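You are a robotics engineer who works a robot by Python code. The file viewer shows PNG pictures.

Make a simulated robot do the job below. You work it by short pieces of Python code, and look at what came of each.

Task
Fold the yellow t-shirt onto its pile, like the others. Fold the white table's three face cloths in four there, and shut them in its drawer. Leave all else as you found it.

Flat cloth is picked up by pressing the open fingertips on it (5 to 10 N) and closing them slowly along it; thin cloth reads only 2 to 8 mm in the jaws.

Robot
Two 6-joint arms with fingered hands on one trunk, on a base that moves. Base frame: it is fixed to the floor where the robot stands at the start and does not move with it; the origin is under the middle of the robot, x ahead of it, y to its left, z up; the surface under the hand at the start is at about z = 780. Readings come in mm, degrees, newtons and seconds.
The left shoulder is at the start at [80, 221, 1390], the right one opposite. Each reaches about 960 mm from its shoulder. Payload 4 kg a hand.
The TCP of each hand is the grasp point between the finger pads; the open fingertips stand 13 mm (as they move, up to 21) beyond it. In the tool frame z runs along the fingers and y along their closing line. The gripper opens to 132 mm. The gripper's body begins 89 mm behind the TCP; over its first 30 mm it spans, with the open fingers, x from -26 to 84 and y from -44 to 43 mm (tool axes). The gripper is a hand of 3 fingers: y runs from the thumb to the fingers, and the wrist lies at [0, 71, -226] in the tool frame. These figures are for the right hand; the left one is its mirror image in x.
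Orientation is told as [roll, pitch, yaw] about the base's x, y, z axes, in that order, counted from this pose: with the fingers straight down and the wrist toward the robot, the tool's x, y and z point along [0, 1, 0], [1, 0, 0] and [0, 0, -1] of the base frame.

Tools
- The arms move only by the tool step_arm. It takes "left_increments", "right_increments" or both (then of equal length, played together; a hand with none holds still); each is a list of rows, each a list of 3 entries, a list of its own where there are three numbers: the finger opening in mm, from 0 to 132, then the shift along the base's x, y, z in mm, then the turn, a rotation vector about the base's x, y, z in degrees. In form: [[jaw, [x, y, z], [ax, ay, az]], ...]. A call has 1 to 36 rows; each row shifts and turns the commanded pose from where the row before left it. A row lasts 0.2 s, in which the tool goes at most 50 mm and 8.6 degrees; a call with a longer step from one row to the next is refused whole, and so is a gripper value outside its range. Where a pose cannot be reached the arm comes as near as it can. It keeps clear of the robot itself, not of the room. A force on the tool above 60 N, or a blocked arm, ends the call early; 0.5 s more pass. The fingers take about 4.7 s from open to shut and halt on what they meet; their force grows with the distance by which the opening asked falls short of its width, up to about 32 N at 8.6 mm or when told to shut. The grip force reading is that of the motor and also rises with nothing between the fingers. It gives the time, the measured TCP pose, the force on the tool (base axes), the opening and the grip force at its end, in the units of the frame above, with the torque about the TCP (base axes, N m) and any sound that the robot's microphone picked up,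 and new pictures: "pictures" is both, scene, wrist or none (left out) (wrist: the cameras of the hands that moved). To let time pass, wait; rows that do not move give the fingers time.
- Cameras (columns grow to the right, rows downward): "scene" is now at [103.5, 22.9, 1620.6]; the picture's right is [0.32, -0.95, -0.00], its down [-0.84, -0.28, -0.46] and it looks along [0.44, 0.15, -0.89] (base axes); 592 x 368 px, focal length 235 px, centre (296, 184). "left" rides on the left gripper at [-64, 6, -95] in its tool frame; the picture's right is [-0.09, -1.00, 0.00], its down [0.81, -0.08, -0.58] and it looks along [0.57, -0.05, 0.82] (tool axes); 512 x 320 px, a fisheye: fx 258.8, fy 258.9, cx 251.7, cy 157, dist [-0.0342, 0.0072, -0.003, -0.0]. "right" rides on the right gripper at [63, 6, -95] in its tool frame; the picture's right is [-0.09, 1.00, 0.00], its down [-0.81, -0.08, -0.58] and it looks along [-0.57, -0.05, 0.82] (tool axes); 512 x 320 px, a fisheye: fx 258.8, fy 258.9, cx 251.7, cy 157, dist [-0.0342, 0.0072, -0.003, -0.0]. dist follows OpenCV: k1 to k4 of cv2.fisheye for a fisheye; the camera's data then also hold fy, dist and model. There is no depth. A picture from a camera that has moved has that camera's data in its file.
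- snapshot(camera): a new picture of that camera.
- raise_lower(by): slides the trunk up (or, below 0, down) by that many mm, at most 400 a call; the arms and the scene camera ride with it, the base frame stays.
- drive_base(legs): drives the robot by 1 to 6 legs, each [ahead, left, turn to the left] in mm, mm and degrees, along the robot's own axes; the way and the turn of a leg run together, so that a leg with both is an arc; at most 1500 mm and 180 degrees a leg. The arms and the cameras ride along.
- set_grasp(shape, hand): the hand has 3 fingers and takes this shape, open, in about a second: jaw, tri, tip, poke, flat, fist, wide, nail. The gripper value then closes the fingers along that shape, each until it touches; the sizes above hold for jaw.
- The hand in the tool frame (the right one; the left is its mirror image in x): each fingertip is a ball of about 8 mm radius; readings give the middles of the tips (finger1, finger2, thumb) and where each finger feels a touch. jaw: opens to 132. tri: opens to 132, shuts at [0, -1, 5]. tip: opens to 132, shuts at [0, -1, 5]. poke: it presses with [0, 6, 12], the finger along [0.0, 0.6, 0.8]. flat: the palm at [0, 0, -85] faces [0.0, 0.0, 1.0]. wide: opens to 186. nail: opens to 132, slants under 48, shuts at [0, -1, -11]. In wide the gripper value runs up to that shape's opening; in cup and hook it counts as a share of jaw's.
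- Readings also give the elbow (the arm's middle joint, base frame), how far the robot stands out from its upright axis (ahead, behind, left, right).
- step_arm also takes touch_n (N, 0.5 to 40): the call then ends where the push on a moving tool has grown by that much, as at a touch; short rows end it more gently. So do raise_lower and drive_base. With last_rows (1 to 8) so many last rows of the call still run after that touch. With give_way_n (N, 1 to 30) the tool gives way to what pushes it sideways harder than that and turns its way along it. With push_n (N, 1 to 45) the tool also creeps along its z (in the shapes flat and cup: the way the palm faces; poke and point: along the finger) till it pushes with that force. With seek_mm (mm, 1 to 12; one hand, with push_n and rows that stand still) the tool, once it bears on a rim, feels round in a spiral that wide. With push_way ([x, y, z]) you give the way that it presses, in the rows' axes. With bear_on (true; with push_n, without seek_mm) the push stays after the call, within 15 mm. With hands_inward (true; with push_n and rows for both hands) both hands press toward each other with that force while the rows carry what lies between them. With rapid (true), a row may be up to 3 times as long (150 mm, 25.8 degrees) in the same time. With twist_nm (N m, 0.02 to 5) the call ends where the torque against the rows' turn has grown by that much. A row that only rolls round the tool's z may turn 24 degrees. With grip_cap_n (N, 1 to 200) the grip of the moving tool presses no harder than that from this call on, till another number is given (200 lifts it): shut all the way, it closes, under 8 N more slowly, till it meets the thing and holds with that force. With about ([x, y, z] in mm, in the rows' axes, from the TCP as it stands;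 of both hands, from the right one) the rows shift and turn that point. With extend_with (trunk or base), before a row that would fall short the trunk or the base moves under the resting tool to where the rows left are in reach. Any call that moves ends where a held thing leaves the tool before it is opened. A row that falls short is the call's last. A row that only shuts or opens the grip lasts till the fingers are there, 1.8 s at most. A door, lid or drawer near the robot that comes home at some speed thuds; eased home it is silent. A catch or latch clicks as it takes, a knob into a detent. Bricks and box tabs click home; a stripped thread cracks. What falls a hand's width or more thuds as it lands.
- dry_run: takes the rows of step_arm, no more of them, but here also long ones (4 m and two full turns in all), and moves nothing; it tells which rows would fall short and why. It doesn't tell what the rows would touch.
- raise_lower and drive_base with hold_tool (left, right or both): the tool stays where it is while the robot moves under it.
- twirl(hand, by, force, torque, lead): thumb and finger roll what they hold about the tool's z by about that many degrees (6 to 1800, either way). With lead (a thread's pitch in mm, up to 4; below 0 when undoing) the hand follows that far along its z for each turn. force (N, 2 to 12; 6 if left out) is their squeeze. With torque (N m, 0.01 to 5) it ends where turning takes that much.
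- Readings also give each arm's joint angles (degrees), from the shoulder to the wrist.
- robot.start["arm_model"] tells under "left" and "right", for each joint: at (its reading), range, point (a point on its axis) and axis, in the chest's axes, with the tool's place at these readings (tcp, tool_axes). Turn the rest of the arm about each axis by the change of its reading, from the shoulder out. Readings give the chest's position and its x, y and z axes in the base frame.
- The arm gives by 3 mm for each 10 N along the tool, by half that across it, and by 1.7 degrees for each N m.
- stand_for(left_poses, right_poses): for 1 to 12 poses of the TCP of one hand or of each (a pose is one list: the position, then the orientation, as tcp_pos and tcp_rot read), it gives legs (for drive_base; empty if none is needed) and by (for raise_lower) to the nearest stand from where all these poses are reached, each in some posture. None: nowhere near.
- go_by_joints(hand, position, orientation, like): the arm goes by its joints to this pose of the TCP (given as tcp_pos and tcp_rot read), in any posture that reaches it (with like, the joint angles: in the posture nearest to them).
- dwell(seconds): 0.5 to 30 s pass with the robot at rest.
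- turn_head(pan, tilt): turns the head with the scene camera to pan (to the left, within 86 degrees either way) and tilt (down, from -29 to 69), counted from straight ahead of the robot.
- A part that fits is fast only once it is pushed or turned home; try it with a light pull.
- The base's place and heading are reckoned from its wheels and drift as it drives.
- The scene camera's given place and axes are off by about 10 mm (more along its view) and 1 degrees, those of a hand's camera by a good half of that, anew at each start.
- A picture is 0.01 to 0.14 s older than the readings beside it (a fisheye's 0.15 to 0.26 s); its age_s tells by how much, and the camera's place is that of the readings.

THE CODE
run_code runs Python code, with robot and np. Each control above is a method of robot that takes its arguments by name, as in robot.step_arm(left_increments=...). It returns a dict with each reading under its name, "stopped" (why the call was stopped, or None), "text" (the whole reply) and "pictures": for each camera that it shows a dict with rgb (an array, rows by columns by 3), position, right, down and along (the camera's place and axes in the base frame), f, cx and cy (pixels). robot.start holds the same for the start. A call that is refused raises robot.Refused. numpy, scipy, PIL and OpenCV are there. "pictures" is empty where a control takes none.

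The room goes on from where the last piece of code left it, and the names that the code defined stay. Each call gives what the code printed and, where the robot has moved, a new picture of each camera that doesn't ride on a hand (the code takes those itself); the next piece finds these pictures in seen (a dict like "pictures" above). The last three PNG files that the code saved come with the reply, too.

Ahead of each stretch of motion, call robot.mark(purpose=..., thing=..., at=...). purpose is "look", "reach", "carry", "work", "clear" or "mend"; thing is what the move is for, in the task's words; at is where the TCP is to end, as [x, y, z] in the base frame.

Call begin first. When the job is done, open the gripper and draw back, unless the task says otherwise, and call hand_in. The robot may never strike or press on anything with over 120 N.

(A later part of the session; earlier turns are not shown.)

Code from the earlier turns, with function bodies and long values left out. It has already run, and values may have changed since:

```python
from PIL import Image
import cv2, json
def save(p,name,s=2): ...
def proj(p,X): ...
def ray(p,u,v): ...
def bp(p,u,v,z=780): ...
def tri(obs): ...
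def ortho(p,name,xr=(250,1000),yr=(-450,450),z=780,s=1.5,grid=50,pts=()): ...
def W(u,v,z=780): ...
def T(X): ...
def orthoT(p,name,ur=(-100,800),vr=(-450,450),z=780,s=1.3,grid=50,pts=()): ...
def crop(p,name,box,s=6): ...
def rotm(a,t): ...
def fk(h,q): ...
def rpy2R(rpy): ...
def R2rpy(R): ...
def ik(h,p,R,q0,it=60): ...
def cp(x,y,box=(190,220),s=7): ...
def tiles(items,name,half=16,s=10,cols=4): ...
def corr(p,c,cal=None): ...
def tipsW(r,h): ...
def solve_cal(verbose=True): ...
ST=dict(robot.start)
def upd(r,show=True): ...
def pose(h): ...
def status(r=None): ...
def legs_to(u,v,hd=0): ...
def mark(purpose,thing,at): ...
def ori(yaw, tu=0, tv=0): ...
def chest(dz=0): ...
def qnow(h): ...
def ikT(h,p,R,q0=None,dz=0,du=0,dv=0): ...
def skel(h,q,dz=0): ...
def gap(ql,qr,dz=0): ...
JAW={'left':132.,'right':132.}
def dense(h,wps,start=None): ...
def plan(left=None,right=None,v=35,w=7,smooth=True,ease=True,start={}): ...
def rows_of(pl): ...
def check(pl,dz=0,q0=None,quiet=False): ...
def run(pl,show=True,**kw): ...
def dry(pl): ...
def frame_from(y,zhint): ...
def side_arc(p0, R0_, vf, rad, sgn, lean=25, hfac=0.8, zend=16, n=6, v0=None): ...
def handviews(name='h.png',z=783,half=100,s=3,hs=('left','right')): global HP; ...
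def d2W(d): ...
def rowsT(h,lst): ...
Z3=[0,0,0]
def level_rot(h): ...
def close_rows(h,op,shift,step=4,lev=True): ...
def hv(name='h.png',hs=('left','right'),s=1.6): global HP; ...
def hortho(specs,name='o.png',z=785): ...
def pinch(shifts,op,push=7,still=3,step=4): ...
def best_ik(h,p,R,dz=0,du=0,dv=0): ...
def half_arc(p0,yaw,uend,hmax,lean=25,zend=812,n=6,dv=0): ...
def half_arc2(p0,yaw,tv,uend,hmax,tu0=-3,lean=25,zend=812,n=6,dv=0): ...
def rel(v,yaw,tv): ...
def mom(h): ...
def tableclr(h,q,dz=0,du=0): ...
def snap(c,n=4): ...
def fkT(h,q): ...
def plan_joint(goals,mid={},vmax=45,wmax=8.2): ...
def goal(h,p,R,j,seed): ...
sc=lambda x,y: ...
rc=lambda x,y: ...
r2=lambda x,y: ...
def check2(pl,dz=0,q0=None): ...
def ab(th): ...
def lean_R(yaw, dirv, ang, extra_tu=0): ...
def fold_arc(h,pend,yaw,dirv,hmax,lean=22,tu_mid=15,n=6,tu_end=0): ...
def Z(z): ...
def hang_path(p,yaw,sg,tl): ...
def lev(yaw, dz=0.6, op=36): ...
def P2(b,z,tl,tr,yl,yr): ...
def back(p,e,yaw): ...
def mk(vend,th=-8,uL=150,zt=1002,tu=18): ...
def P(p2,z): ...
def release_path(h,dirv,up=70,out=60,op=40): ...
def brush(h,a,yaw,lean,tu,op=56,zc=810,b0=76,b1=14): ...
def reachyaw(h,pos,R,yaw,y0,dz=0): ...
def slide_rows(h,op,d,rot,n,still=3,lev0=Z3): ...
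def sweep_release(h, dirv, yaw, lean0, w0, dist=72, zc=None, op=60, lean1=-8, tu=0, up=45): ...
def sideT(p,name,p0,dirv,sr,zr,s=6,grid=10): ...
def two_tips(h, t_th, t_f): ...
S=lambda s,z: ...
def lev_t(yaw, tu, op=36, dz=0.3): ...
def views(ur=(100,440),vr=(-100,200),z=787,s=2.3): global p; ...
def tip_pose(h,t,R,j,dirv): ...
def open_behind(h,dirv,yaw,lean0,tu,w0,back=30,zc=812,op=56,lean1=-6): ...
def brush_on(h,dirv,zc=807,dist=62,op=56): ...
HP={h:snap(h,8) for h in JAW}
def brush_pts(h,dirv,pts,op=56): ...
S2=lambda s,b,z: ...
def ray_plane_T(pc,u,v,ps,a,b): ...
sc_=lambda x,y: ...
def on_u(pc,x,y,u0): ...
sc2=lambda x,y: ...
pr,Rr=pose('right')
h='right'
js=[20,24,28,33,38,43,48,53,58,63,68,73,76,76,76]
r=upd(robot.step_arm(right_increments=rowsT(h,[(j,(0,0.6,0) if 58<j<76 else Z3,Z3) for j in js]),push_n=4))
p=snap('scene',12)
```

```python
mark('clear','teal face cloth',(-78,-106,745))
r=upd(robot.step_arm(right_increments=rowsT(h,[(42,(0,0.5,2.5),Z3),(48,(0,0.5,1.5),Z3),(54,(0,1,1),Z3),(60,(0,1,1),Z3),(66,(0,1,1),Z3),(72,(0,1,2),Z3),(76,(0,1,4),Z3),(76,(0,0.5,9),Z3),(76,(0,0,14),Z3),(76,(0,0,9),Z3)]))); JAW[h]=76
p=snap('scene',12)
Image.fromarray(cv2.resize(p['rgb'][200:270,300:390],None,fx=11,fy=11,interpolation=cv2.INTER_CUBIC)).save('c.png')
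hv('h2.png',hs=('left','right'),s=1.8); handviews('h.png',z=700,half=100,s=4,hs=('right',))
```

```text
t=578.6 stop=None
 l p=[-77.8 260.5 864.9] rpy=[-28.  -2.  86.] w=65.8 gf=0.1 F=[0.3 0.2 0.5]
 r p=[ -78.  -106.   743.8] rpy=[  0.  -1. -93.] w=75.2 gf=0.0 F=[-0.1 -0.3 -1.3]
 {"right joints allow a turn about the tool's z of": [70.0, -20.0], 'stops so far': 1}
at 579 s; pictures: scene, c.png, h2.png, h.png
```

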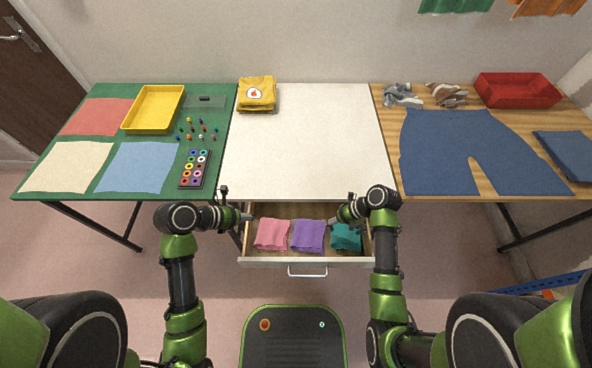

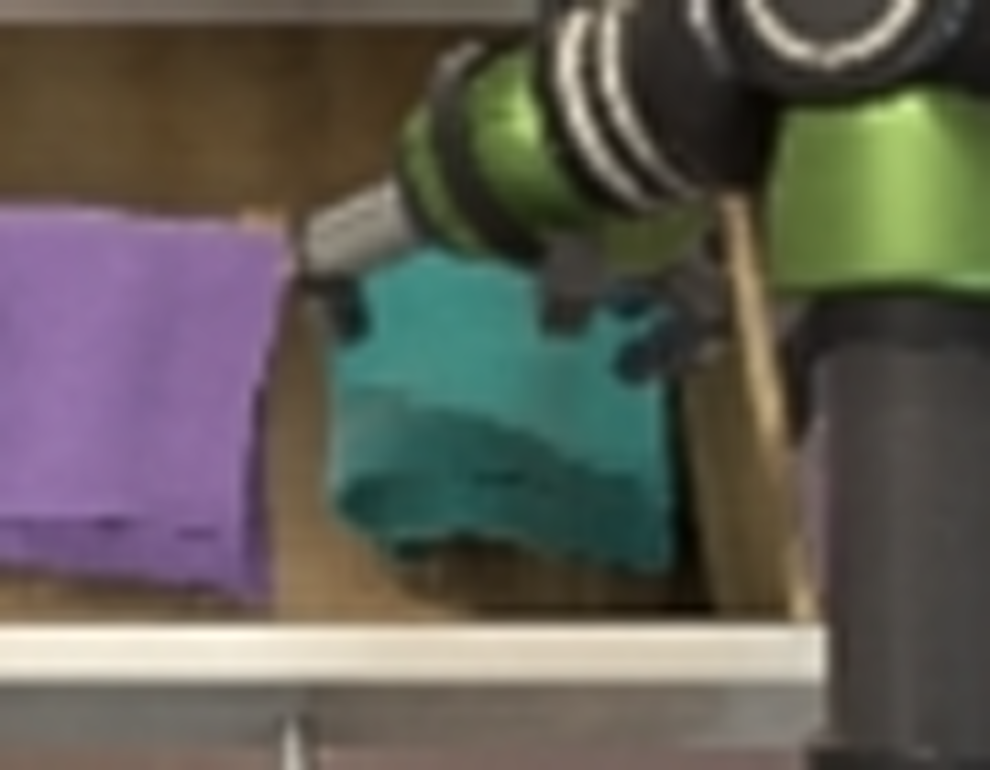

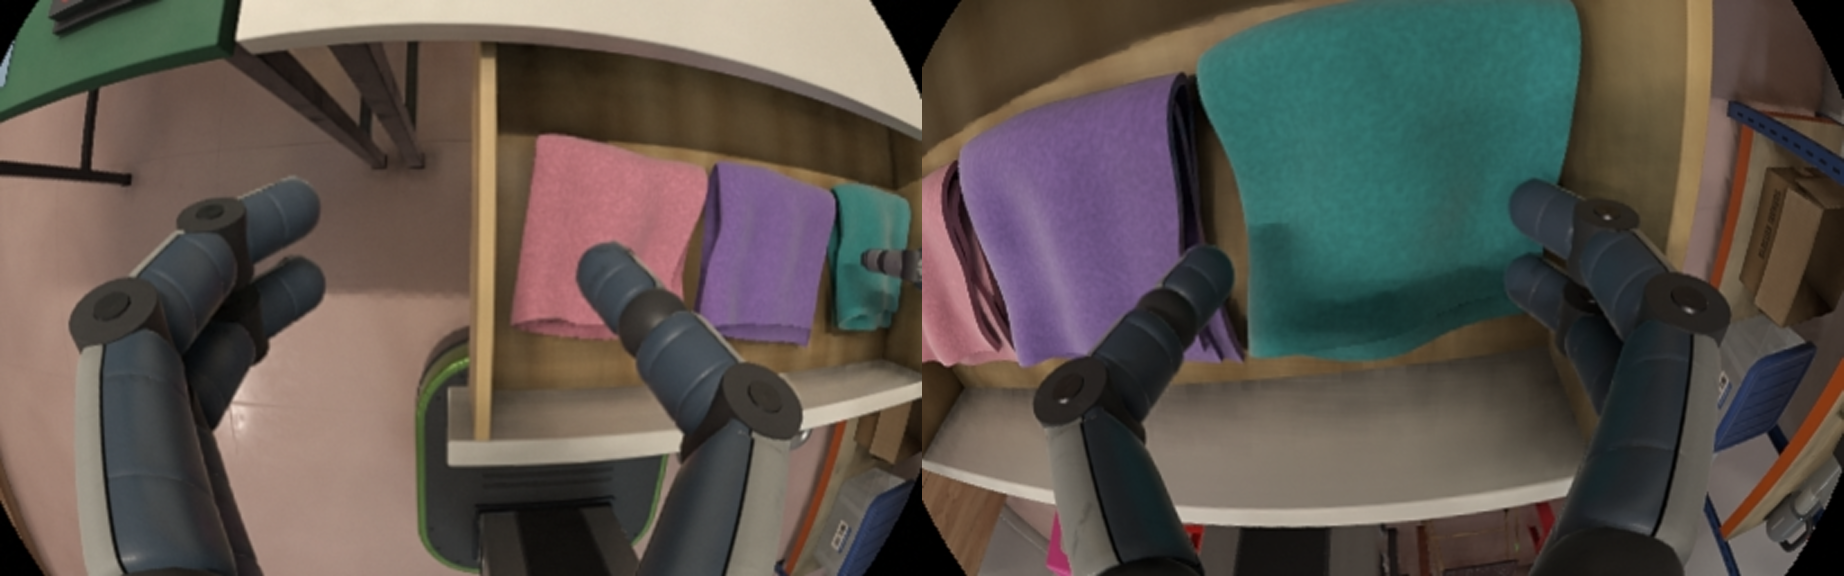

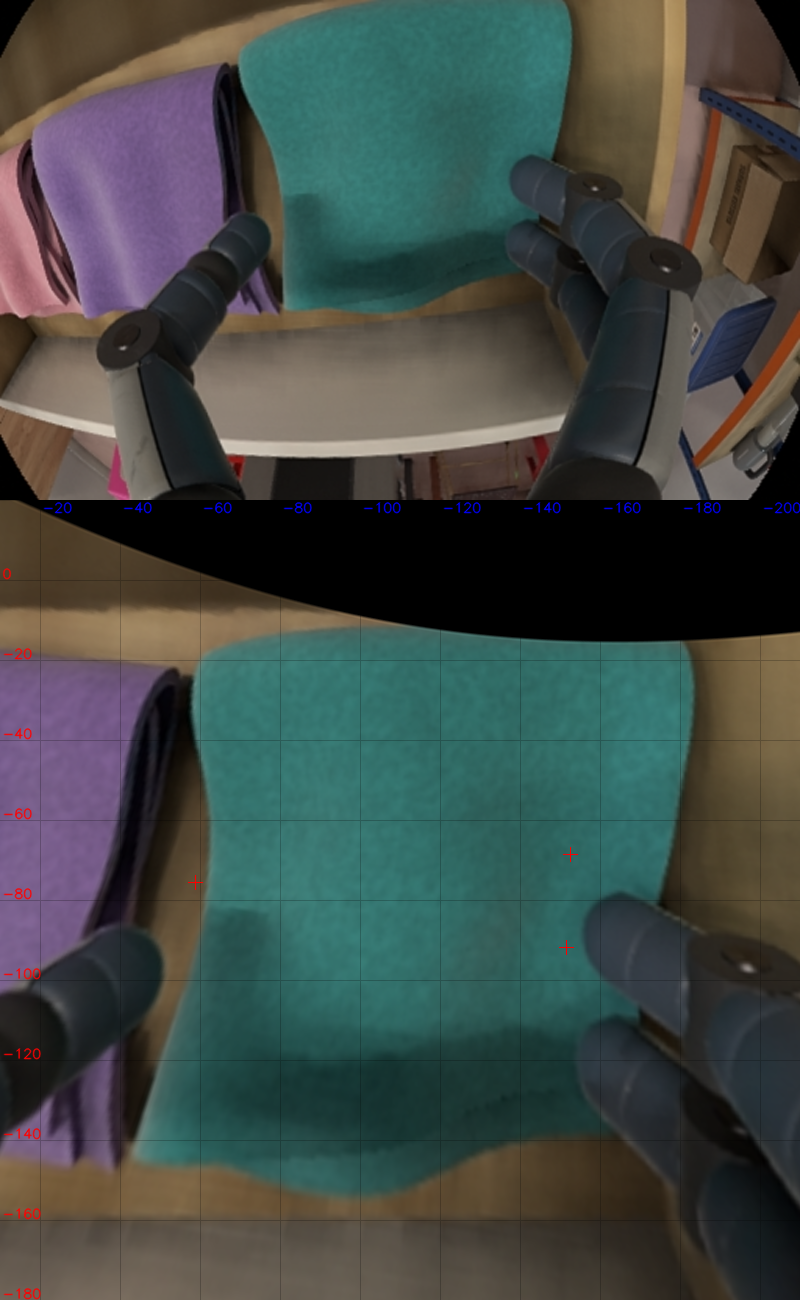

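```python
p=snap('scene',30); pL=snap('left',20)
a=cv2.resize(p['rgb'][222:262,318:372],None,fx=18,fy=18,interpolation=cv2.INTER_LANCZOS4).astype(float)
a=np.clip(255*(a/255*1.5)**0.75,0,255).astype(np.uint8); Image.fromarray(a).save('c.png')
b=cv2.resize(pL['rgb'][90:200,432:512],None,fx=9,fy=9,interpolation=cv2.INTER_LANCZOS4).astype(float)
b=np.clip(255*(b/255*1.6)**0.75,0,255).astype(np.uint8); Image.fromarray(b).save('c2.png')
print(T(p['position']),T(pL['position']))
```

```text
[-398.2373782    76.26694224 1542.29851807] [-67.76727082 259.66126444 976.44742115]
at 579 s; pictures: c.png, c2.png
```

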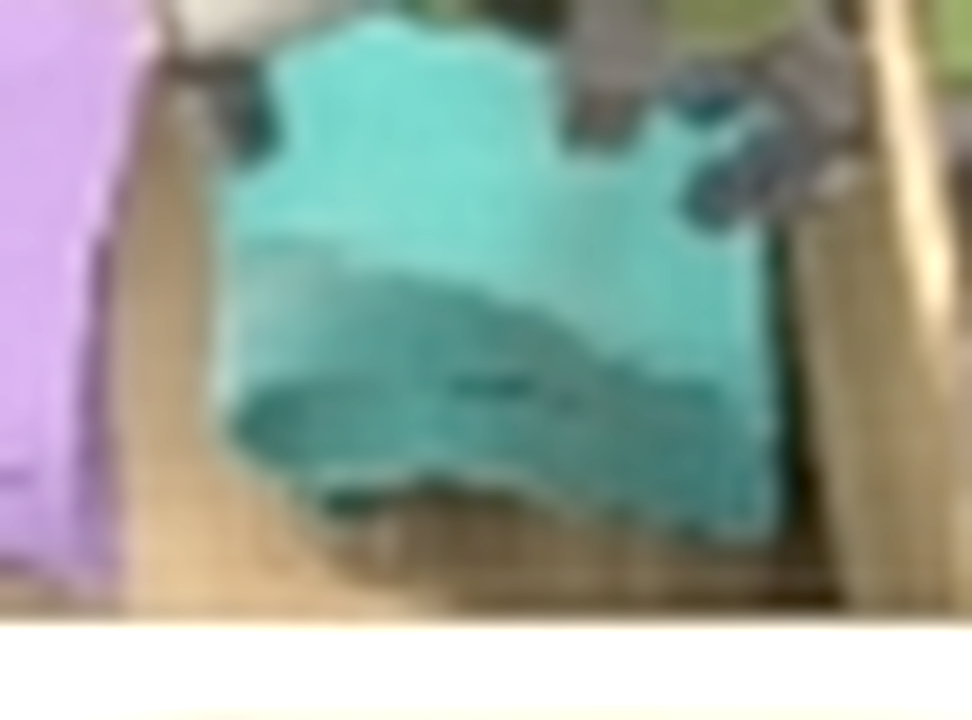

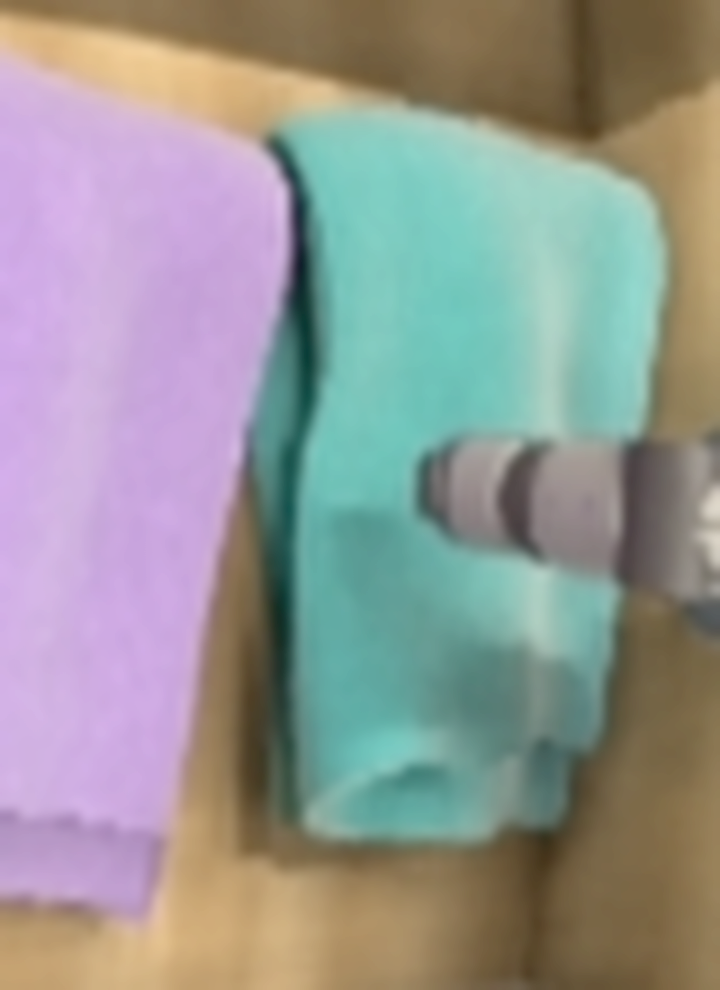

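```python
pR=HP['right']
def tri3(lst):
    A=np.zeros((3,3));b=np.zeros(3);rays=[]
    for pc,uv in lst:
        o=np.array(pc['position'],float); x=np.array(bp(pc,uv[0],uv[1],600) if True else 0,float); d=x-o; d/=np.linalg.norm(d); M=np.eye(3)-np.outer(d,d); A+=M;b+=M@o; rays.append((o,M))
    X=np.linalg.solve(A,b); return T(X).round(1),[round(np.linalg.norm(M@(X-o)),1) for o,M in rays]
try:
    print('top tube corner',tri3([(pR,(182.4,198)),(pL,(465.4,181.2)),(p,(330.0,245.4))]))
    print('low tube corner',tri3([(pL,(461.7,180.6)),(p,(336.1,250.4))]))
    print('2nd layer apex',tri3([(pR,(250,200)),(pL,(432+490/9-.5,90+835/9-.5)),(p,(318+440/18-.5,222+465/18-.5))]))
    print('top layer apex',tri3([(pL,(432+430/9-.5,90+760/9-.5)),(p,(318+400/18-.5,222+375/18-.5))]))
except Exception as ex: print(ex)
```

```text
top tube corner (array([-131.3,  -51.8,  713.8]), [np.float64(1.5), np.float64(5.7), np.float64(6.3)])
low tube corner (array([-138.1,  -80.7,  677.4]), [np.float64(5.0), np.float64(5.0)])
2nd layer apex (array([-136.5,  -98.2,  718.6]), [np.float64(1.0), np.float64(1.3), np.float64(1.4)])
top layer apex (array([-120.6,  -89.9,  711.1]), [np.float64(6.5), np.float64(6.5)])
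at 579 s; pictures: none, as the robot has not moved
```

```python
h='right'
pl=plan(right=[((-56,-120,738),lev_t(-93,4,42,0),48),((-47,-124,722),lev_t(-93,4,42,0),40)],v=14)
q,e,g=check(pl)
if e<3 and g>10:
    mark('mend','teal face cloth',(-72,-125,703)); r=run(pl)
    r=upd(robot.step_arm(right_increments=rowsT(h,[(40,(0,0,-5),Z3),(40,(0,0,-4),Z3),(40,(0,0,-3),Z3)]+[(40,Z3,Z3)]*3),push_n=4))
    p=snap('scene',20); pL=snap('left',10)
    def zoomteal():
        a=cv2.resize(p['rgb'][214:262,318:372],None,fx=15,fy=15,interpolation=cv2.INTER_LANCZOS4).astype(float)
        a=np.clip(255*(a/255*1.3)**0.8,0,255).astype(np.uint8)
        b=cv2.resize(pL['rgb'][95:215,432:512],None,fx=6,fy=6,interpolation=cv2.INTER_LANCZOS4).astype(float)
        b=np.clip(255*(b/255*1.4)**0.8,0,255).astype(np.uint8); Image.fromarray(np.hstack([a,b])).save('c.png')
    zoomteal(); handviews('h.png',z=700,half=100,s=4,hs=('right',))
```

```text
rows 9 {'right': {'err': np.float64(0.1), 'margin': 12, 'dq': 2, 'q': [7.0, -2.0, 103.0, 39.0, -98.0, 91.0]}} gap 292 umax 33
t=580.7 stop=None
 l p=[-77.6 260.4 864.9] rpy=[-28.  -2.  86.] w=65.8 gf=0.0 F=[ 0.9 -0.   0.9]
 r p=[ -46.5 -124.   722.5] rpy=[  4.  -2. -93.] w=39.5 gf=0.1 F=[-0.2  0.3 -0.3]
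 {"right joints allow a turn about the tool's z of": [70.0, -20.0], 'stops so far': 1}
t=582.1 stop=None
 l p=[-77.8 260.6 864.9] rpy=[-28.  -2.  86.] w=65.8 gf=0.1 F=[ 0.9 -0.   0.3]
 r p=[ -46.4 -124.1  704.5] rpy=[  4.  -2. -93.] w=39.5 gf=0.1 F=[ 0.2 -0.2  1.9]
 {'left_mean force': [0.74, -0.31, 0.7], 'right_mean force': [-0.13, -0.02, 1.37], "right joints allow a turn about the tool's z of": [70.0, -30.0], 'stops so far': 1}
at 582 s; pictures: scene, c.png, h.png
```

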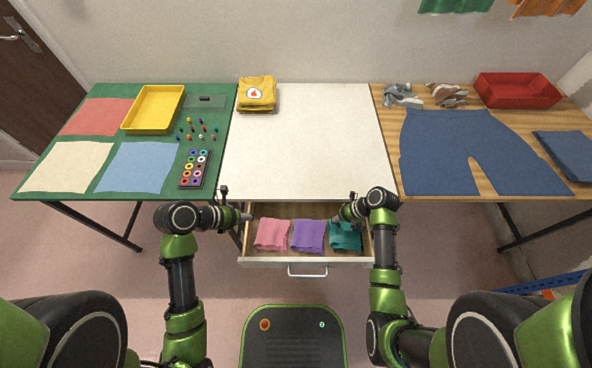

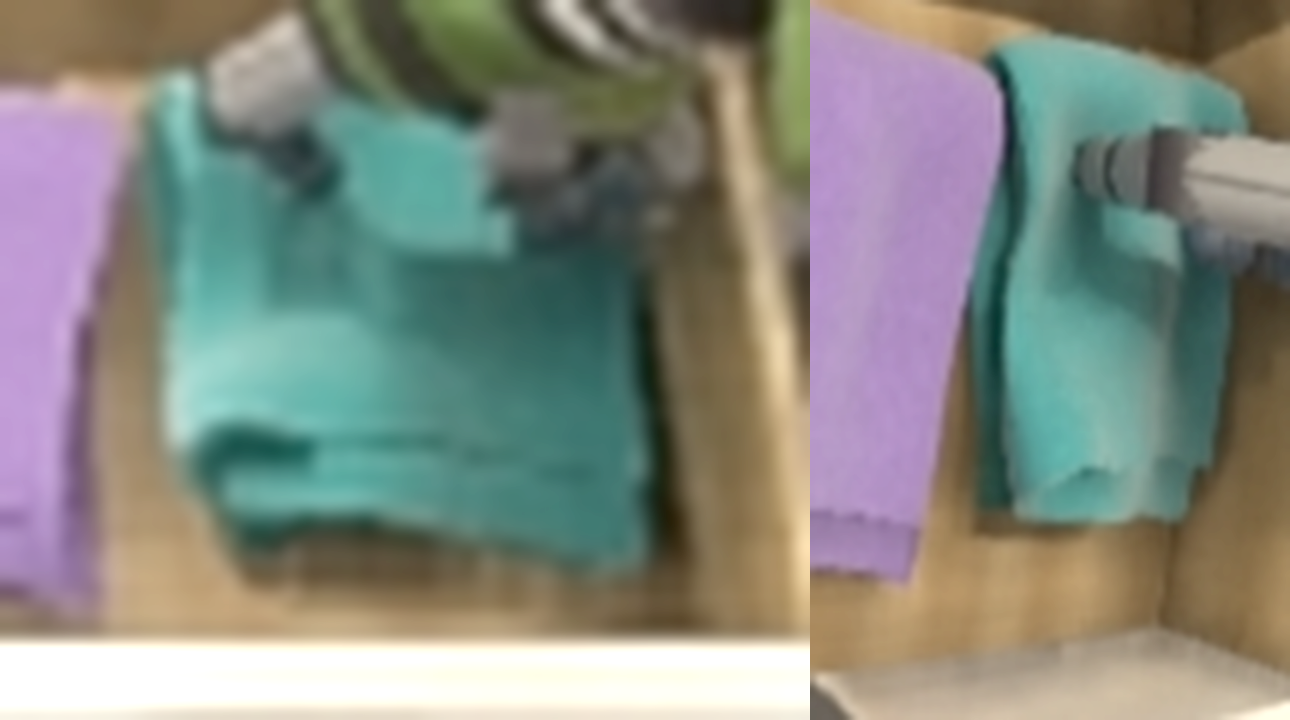

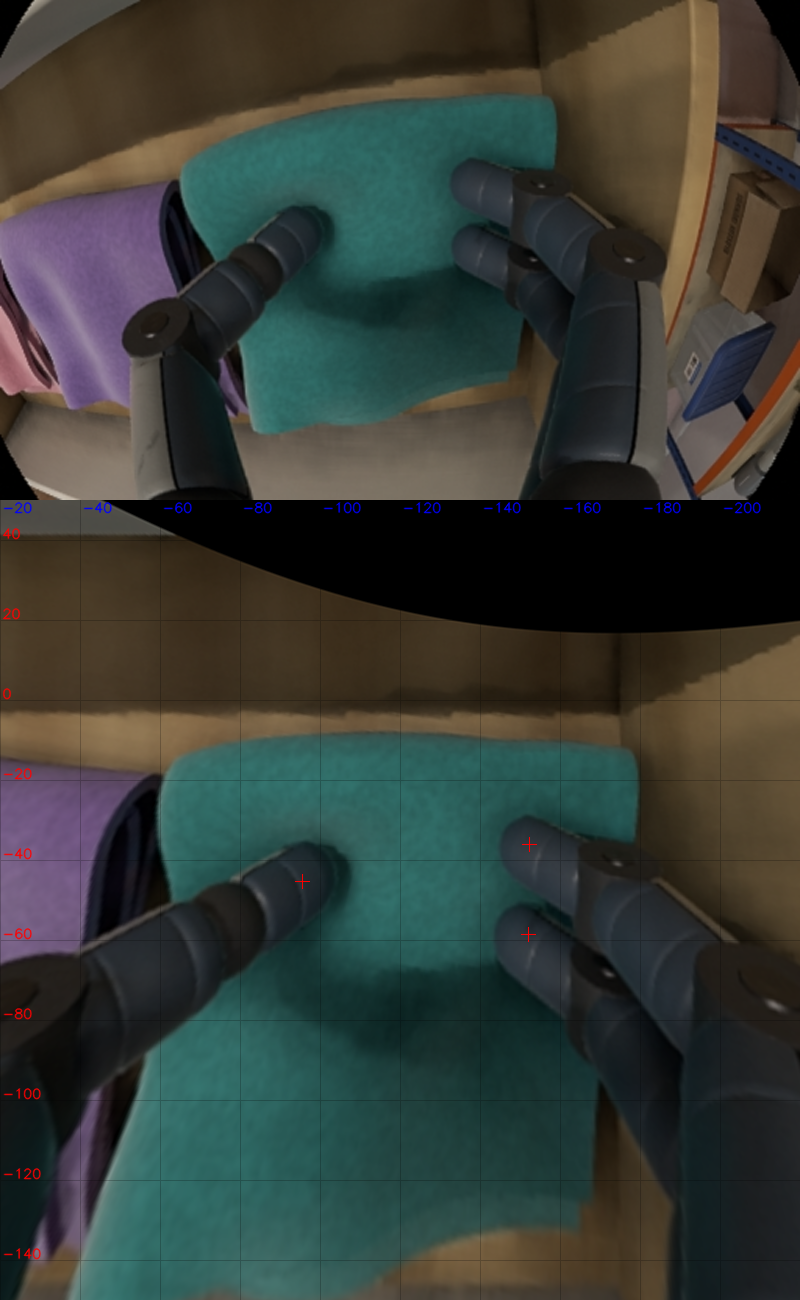

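```python
r=upd(robot.step_arm(right_increments=slide_rows(h,40,(-22,1),3.5,8,still=2),push_n=4,push_way=[0,0,-1]))
p=snap('scene',20); pL=snap('left',10); zoomteal(); handviews('h.png',z=700,half=100,s=4,hs=('right',))
```

```text
t=584.8 stop=None
 l p=[-77.7 260.6 864.8] rpy=[-28.  -2.  86.] w=65.8 gf=0.0 F=[ 0.7 -0.1  0.5]
 r p=[ -67.2 -123.3  703.1] rpy=[  4.  -2. -90.] w=41.3 gf=0.1 F=[1.  0.5 2.8]
 {"right joints allow a turn about the tool's z of": [80.0, -30.0], 'stops so far': 1}
at 585 s; pictures: scene, c.png, h.png
```

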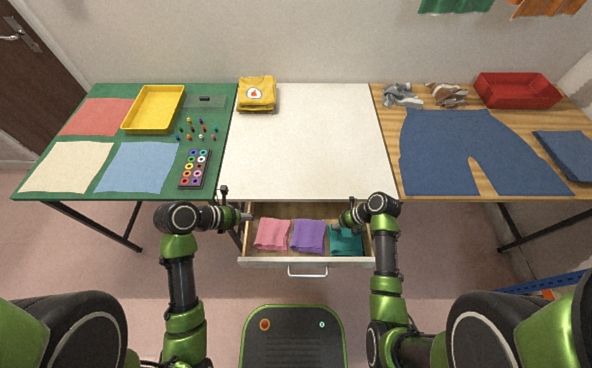

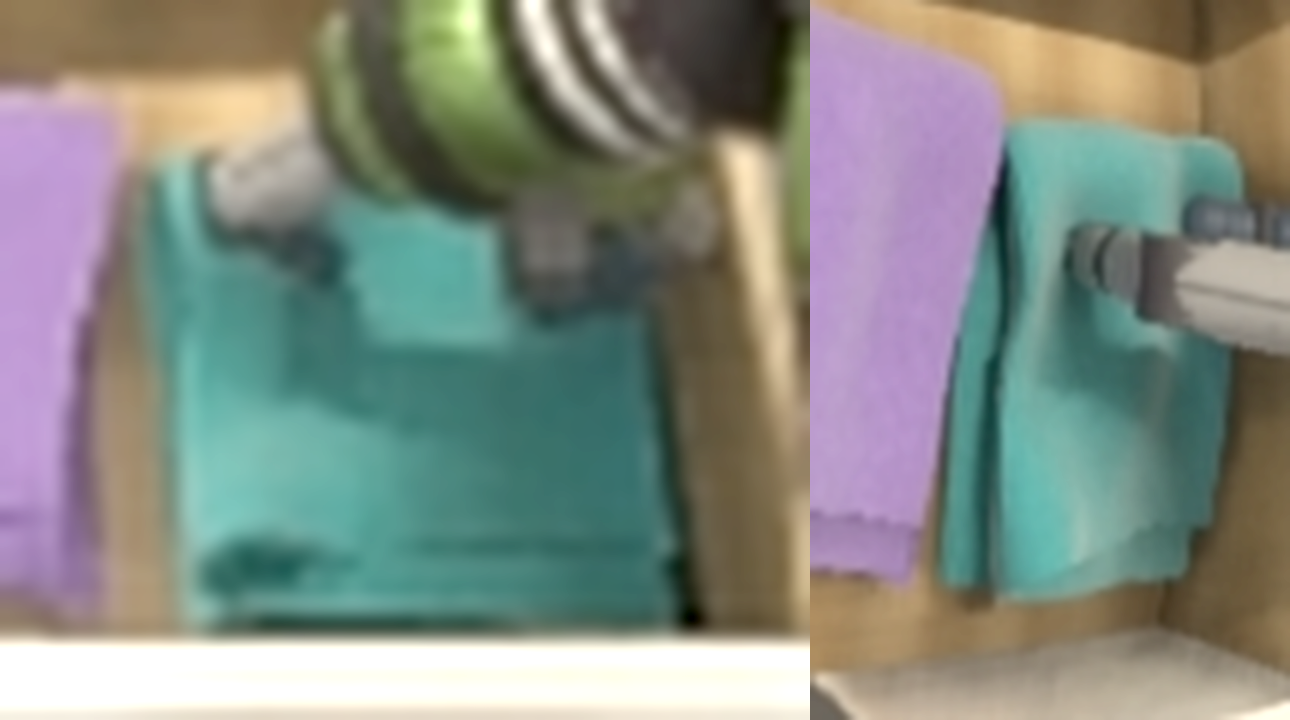

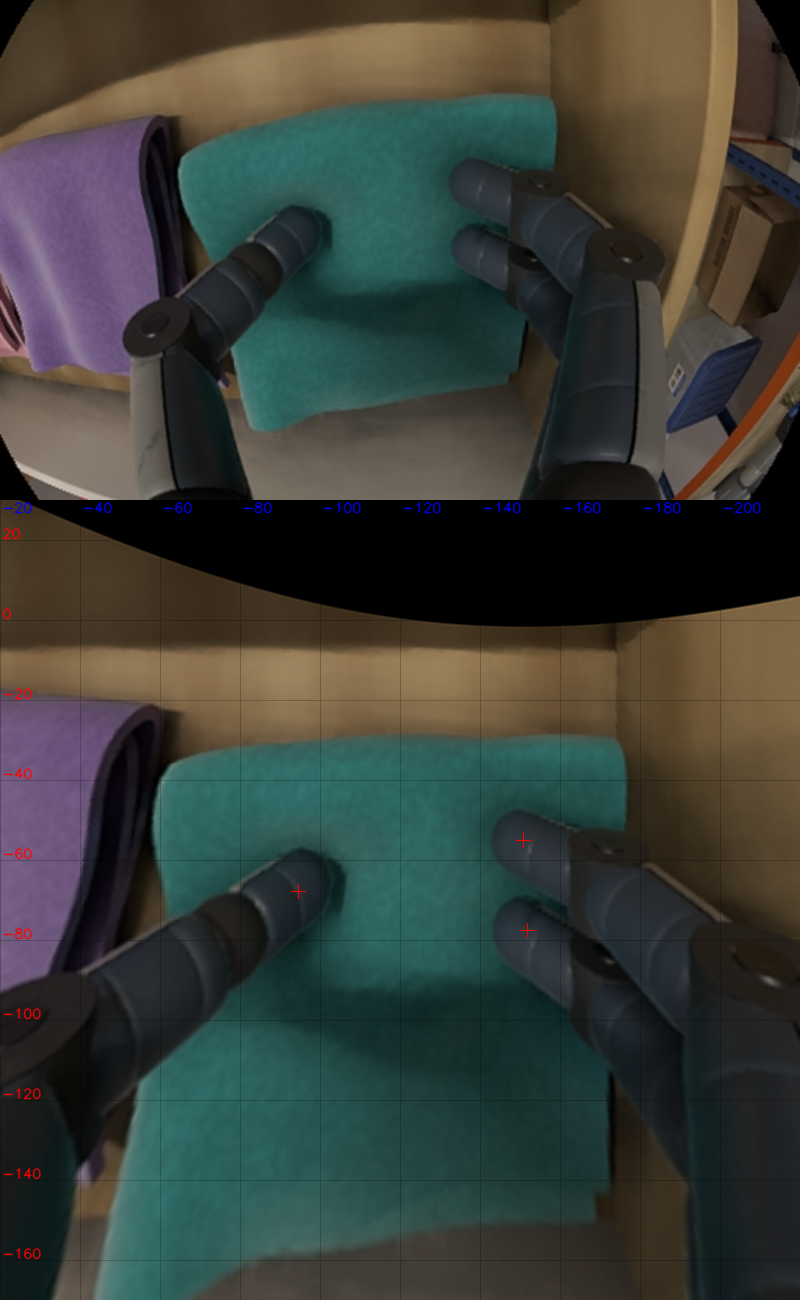

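```python
mark('mend','teal face cloth',(-49,-122,703))
r=upd(robot.step_arm(right_increments=slide_rows(h,40,(18,1),0,7,still=1),push_n=4,push_way=[0,0,-1]))
JAW[h]=40
pl=plan(right=[((-49,-122,716),None,40),((-56,-118,760),lev_t(-90,7,40,0),40),((-80,-100,812),ori(-82,20),38)],v=22)
q,e,g=check(pl)
if e<3 and g>10:
    mark('clear','teal face cloth',(-80,-100,812)); r=run(pl)
    p=snap('scene',20); pL=snap('left',10); zoomteal(); handviews('h.png',z=700,half=130,s=3,hs=('right',))
    orthoT(p,'o2.png',ur=(-220,60),vr=(-220,300),z=700,s=2.2,grid=50)
```

```text
t=587.0 stop=None
 l p=[-77.9 260.5 865. ] rpy=[-28.  -2.  86.] w=65.8 gf=0.1 F=[0.9 0.3 0.5]
 r p=[ -51.1 -122.1  702.4] rpy=[  4.  -2. -90.] w=40.6 gf=0.0 F=[-2.4 -0.5  4.1]
 {"right joints allow a turn about the tool's z of": [80.0, -30.0], 'stops so far': 1}
rows 8 {'right': {'err': np.float64(0.3), 'margin': 12, 'dq': 5, 'q': [6.0, -12.0, 127.0, 42.0, -102.0, 83.0]}} gap 280 umax 31
t=589.0 stop=None
 l p=[-77.8 260.6 865. ] rpy=[-28.  -2.  86.] w=65.8 gf=0.2 F=[0.6 0.  0.7]
 r p=[ -78.7 -100.8  810.5] rpy=[ 20.  -3. -83.] w=38.1 gf=0.0 F=[-0.6  0.3 -0.7]
 {"right joints allow a turn about the tool's z of": [80.0, -20.0], 'stops so far': 1}
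at 589 s; pictures: scene, c.png, h.png, o2.png
```

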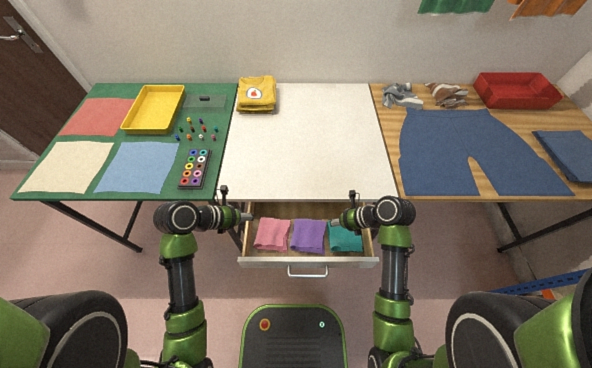

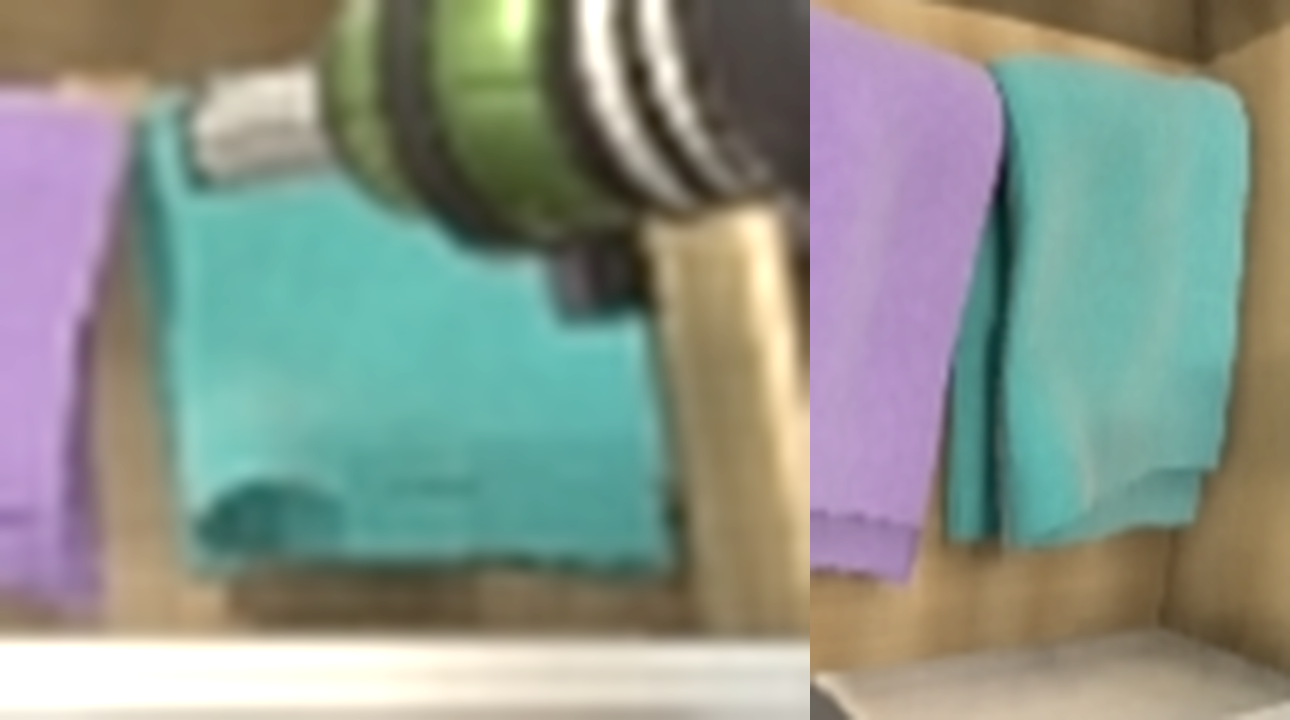

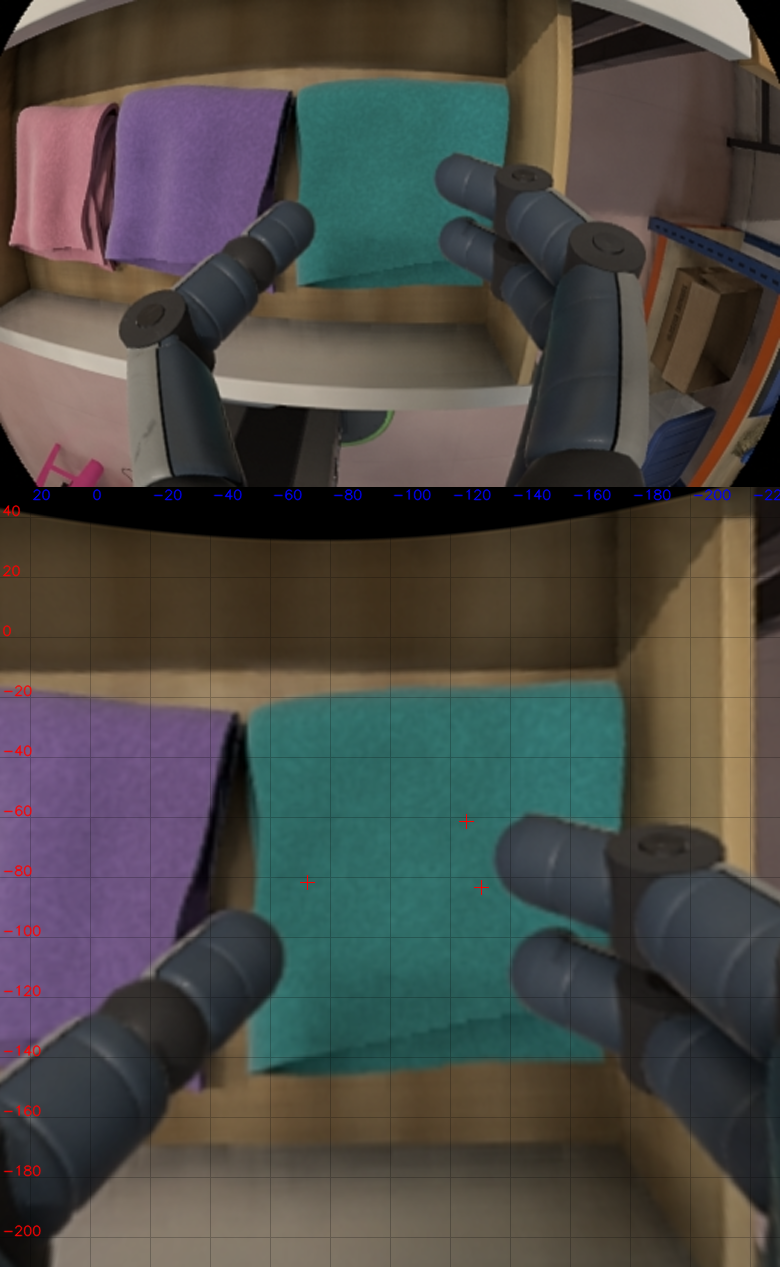

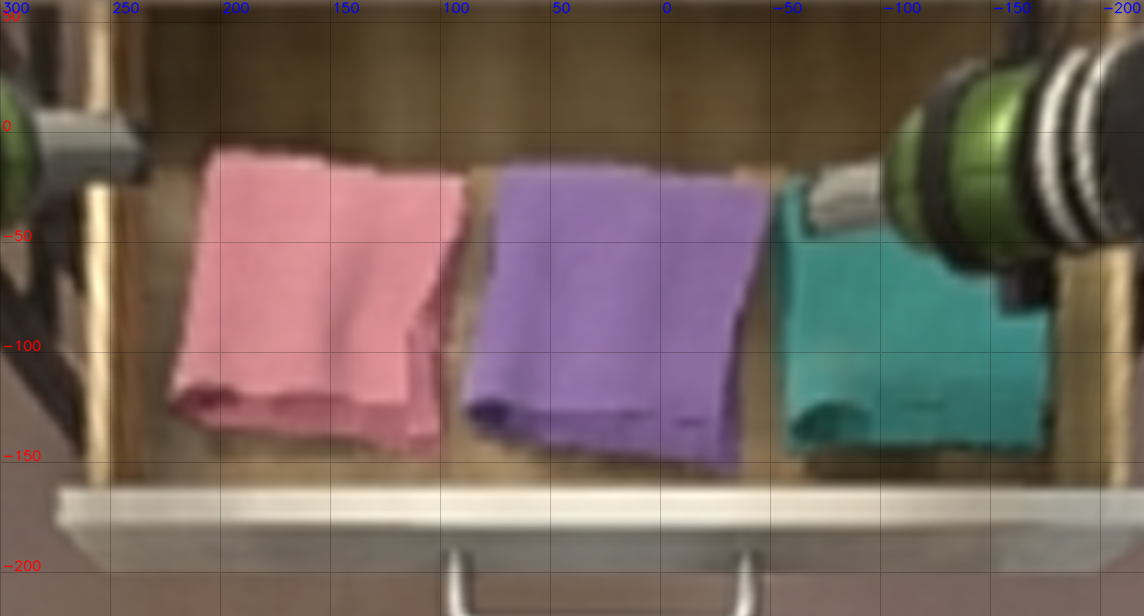

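```python
print('teal tube top',tri3([(pL,(432+(1088-810)/6-.5,95+510/6-.5)),(p,(318+275/15-.5,214+478/15-.5))]))
print(pr.round(1)); JAW['right']=38
Rw=[((-135,-45,825),ori(-52,34),36),((-185,0,818),ori(-27,45),34),((-244,18,772),ori(-8,64),32),((-254,24,722),ori(0,78),30),(pr-Rr[:,2]*34,Rr,30),(pr-Rr[:,2]*20,Rr,30)]
pl=plan(right=Rw,v=26,w=7)
q,e,g=check(pl); dry(pl)
for i in range(0,len(pl['right'][0])): print(i,pl['right'][0][i].round(),end='; ')
```

```text
teal tube top (array([-130.3,  -75.4,  717.8]), [np.float64(2.5), np.float64(2.5)])
[-215.1   24.2  703.8]
rows 18 {'right': {'err': np.float64(0.1), 'margin': 6, 'dq': 13, 'q': [-96.0, -29.0, 101.0, -42.0, -81.0, 106.0]}} gap 165 umax 0
every row is in reach
right fingertips at the last pose, as now bent (base frame): [[154.0, 234.0, 732.0], [145.0, 212.0, 733.0], [140.0, 226.0, 677.0]]
0 [ -79. -101.  810.]; 1 [-83. -97. 812.]; 2 [-91. -88. 816.]; 3 [-103.  -76.  820.]; 4 [-114.  -65.  823.]; 5 [-126.  -53.  825.]; 6 [-138.  -42.  825.]; 7 [-150.  -29.  824.]; 8 [-163.  -17.  822.]; 9 [-176.   -6.  820.]; 10 [-189.    2.  817.]; 11 [-206.    7.  809.]; 12 [-224.   12.  797.]; 13 [-238.   16.  782.]; 14 [-246.   19.  766.]; 15 [-252.   22.  745.]; 16 [-254.   24.  722.]; 17 [-245.   24.  708.]; 18 [-235.   24.  707.];
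at 589 s; pictures: scene
```

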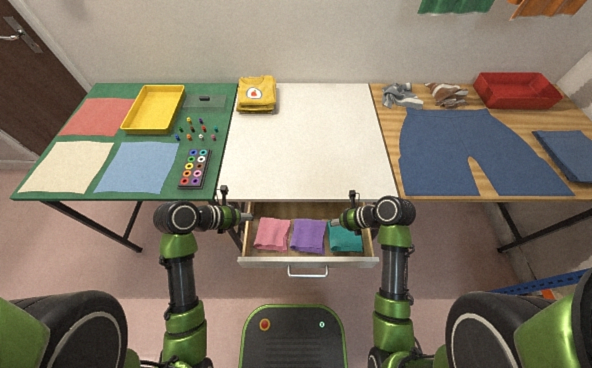

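```python
mark('reach','drawer handle',(-215,24,704)); r=run(pl)
p=snap('scene',10); hv('h.png',hs=('left','right'),s=1.8); orthoT(p,'o2.png',ur=(-260,60),vr=(-220,300),z=700,s=2.2,grid=50)
```

```text
t=593.2 stop=None
 l p=[-78.  260.4 865. ] rpy=[-28.  -2.  86.] w=65.8 gf=0.1 F=[ 0.9 -0.2  0.8]
 r p=[-235.6   24.1  706.7] rpy=[  1. -82.  -1.] w=30.1 gf=0.1 F=[ 0.7  2.1 -2.6]
 {"right joints allow a turn about the tool's z of": [50.0, -50.0], 'stops so far': 1}
at 593 s; pictures: scene, h.png, o2.png
```

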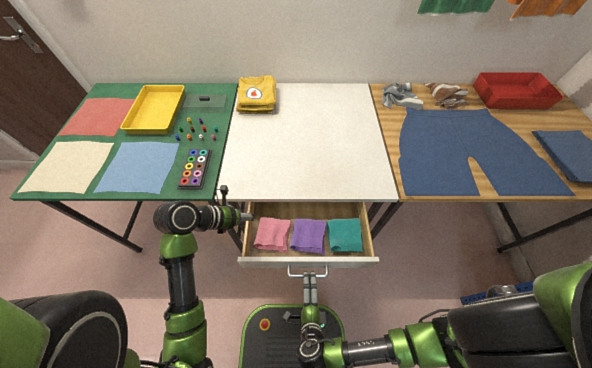

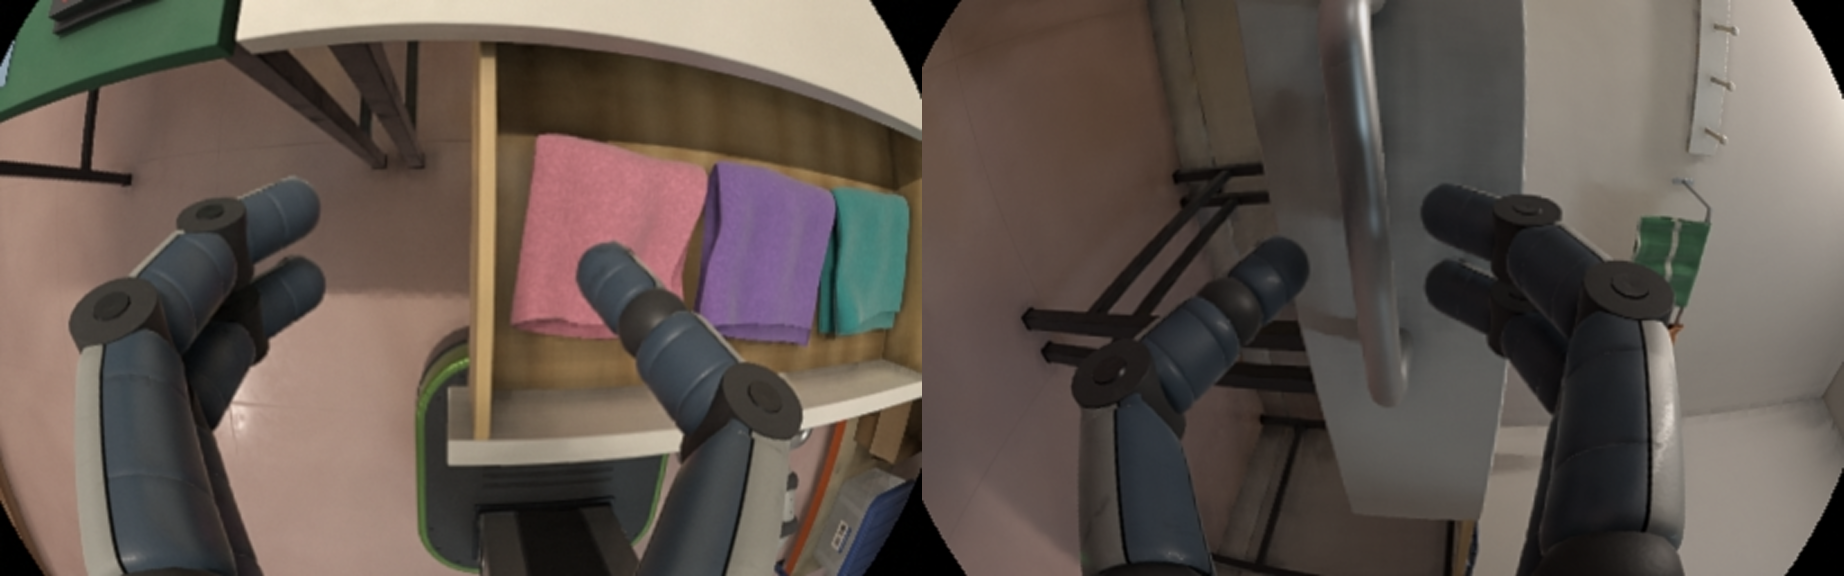

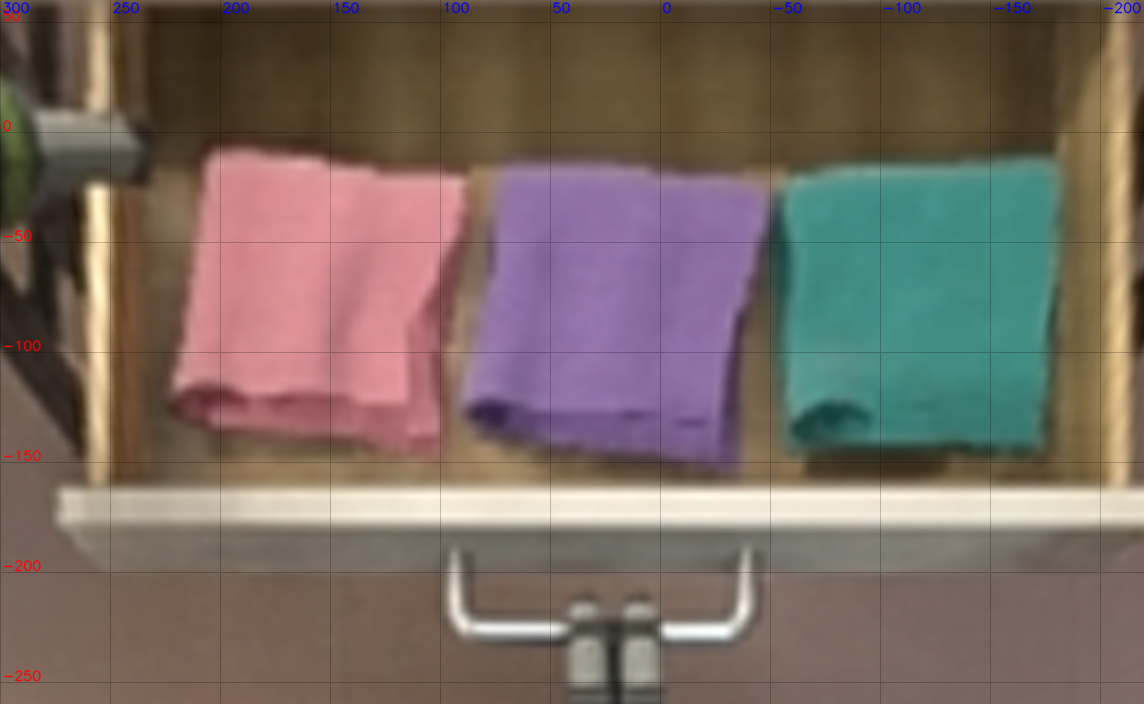

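```python
h='right'
mark('reach','drawer',(-204,24,702))
r=upd(robot.step_arm(right_increments=rowsT(h,[(27,(5,0,-.8),Z3),(24,(5,0,-.8),Z3),(24,(5,0,-.8),Z3),(24,(5,0,-.8),Z3),(24,(5,0,-.7),Z3),(24,(4,0,-.5),Z3),(24,(3,0,-.3),Z3),(24,(3,0,0),Z3),(24,(3,0,0),Z3),(24,(3,0,0),Z3),(24,(3,0,0),Z3)]),touch_n=4)); JAW[h]=24
hv('h.png',hs=('left','right'),s=1.8); print([T(x).round(1) for x in tipsW(ST,'right')])
```

```text
t=595.1 stop=stopped in row 7 (right hand): the force on the tool changed by as much as was asked; the commanded pose now lies on the row's line, as far along as the tool got
 l p=[-78.  260.4 865. ] rpy=[-28.  -2.  86.] w=65.8 gf=0.1 F=[ 0.8 -0.5  0.5]
 r p=[-211.2   24.6  702.9] rpy=[  1. -82.  -1.] w=24.5 gf=0.0 F=[ 0.3  2.2 -2.5]
 {'right_touch': [None, [-14.6, 18.8, 15.3], None], "right joints allow a turn about the tool's z of": [50.0, -60.0], 'stops so far': 1, 'stopped in row 7 (right hand)': "the force on the tool changed by as much as was asked; the commanded pose now lies on the row's line, as far along as the tool got"}
[array([-203.9,   36.3,  721.5]), array([-204.6,   12.5,  722.1]), array([-210.2,   24.4,  681.4])]
at 595 s; pictures: scene, h.png
```

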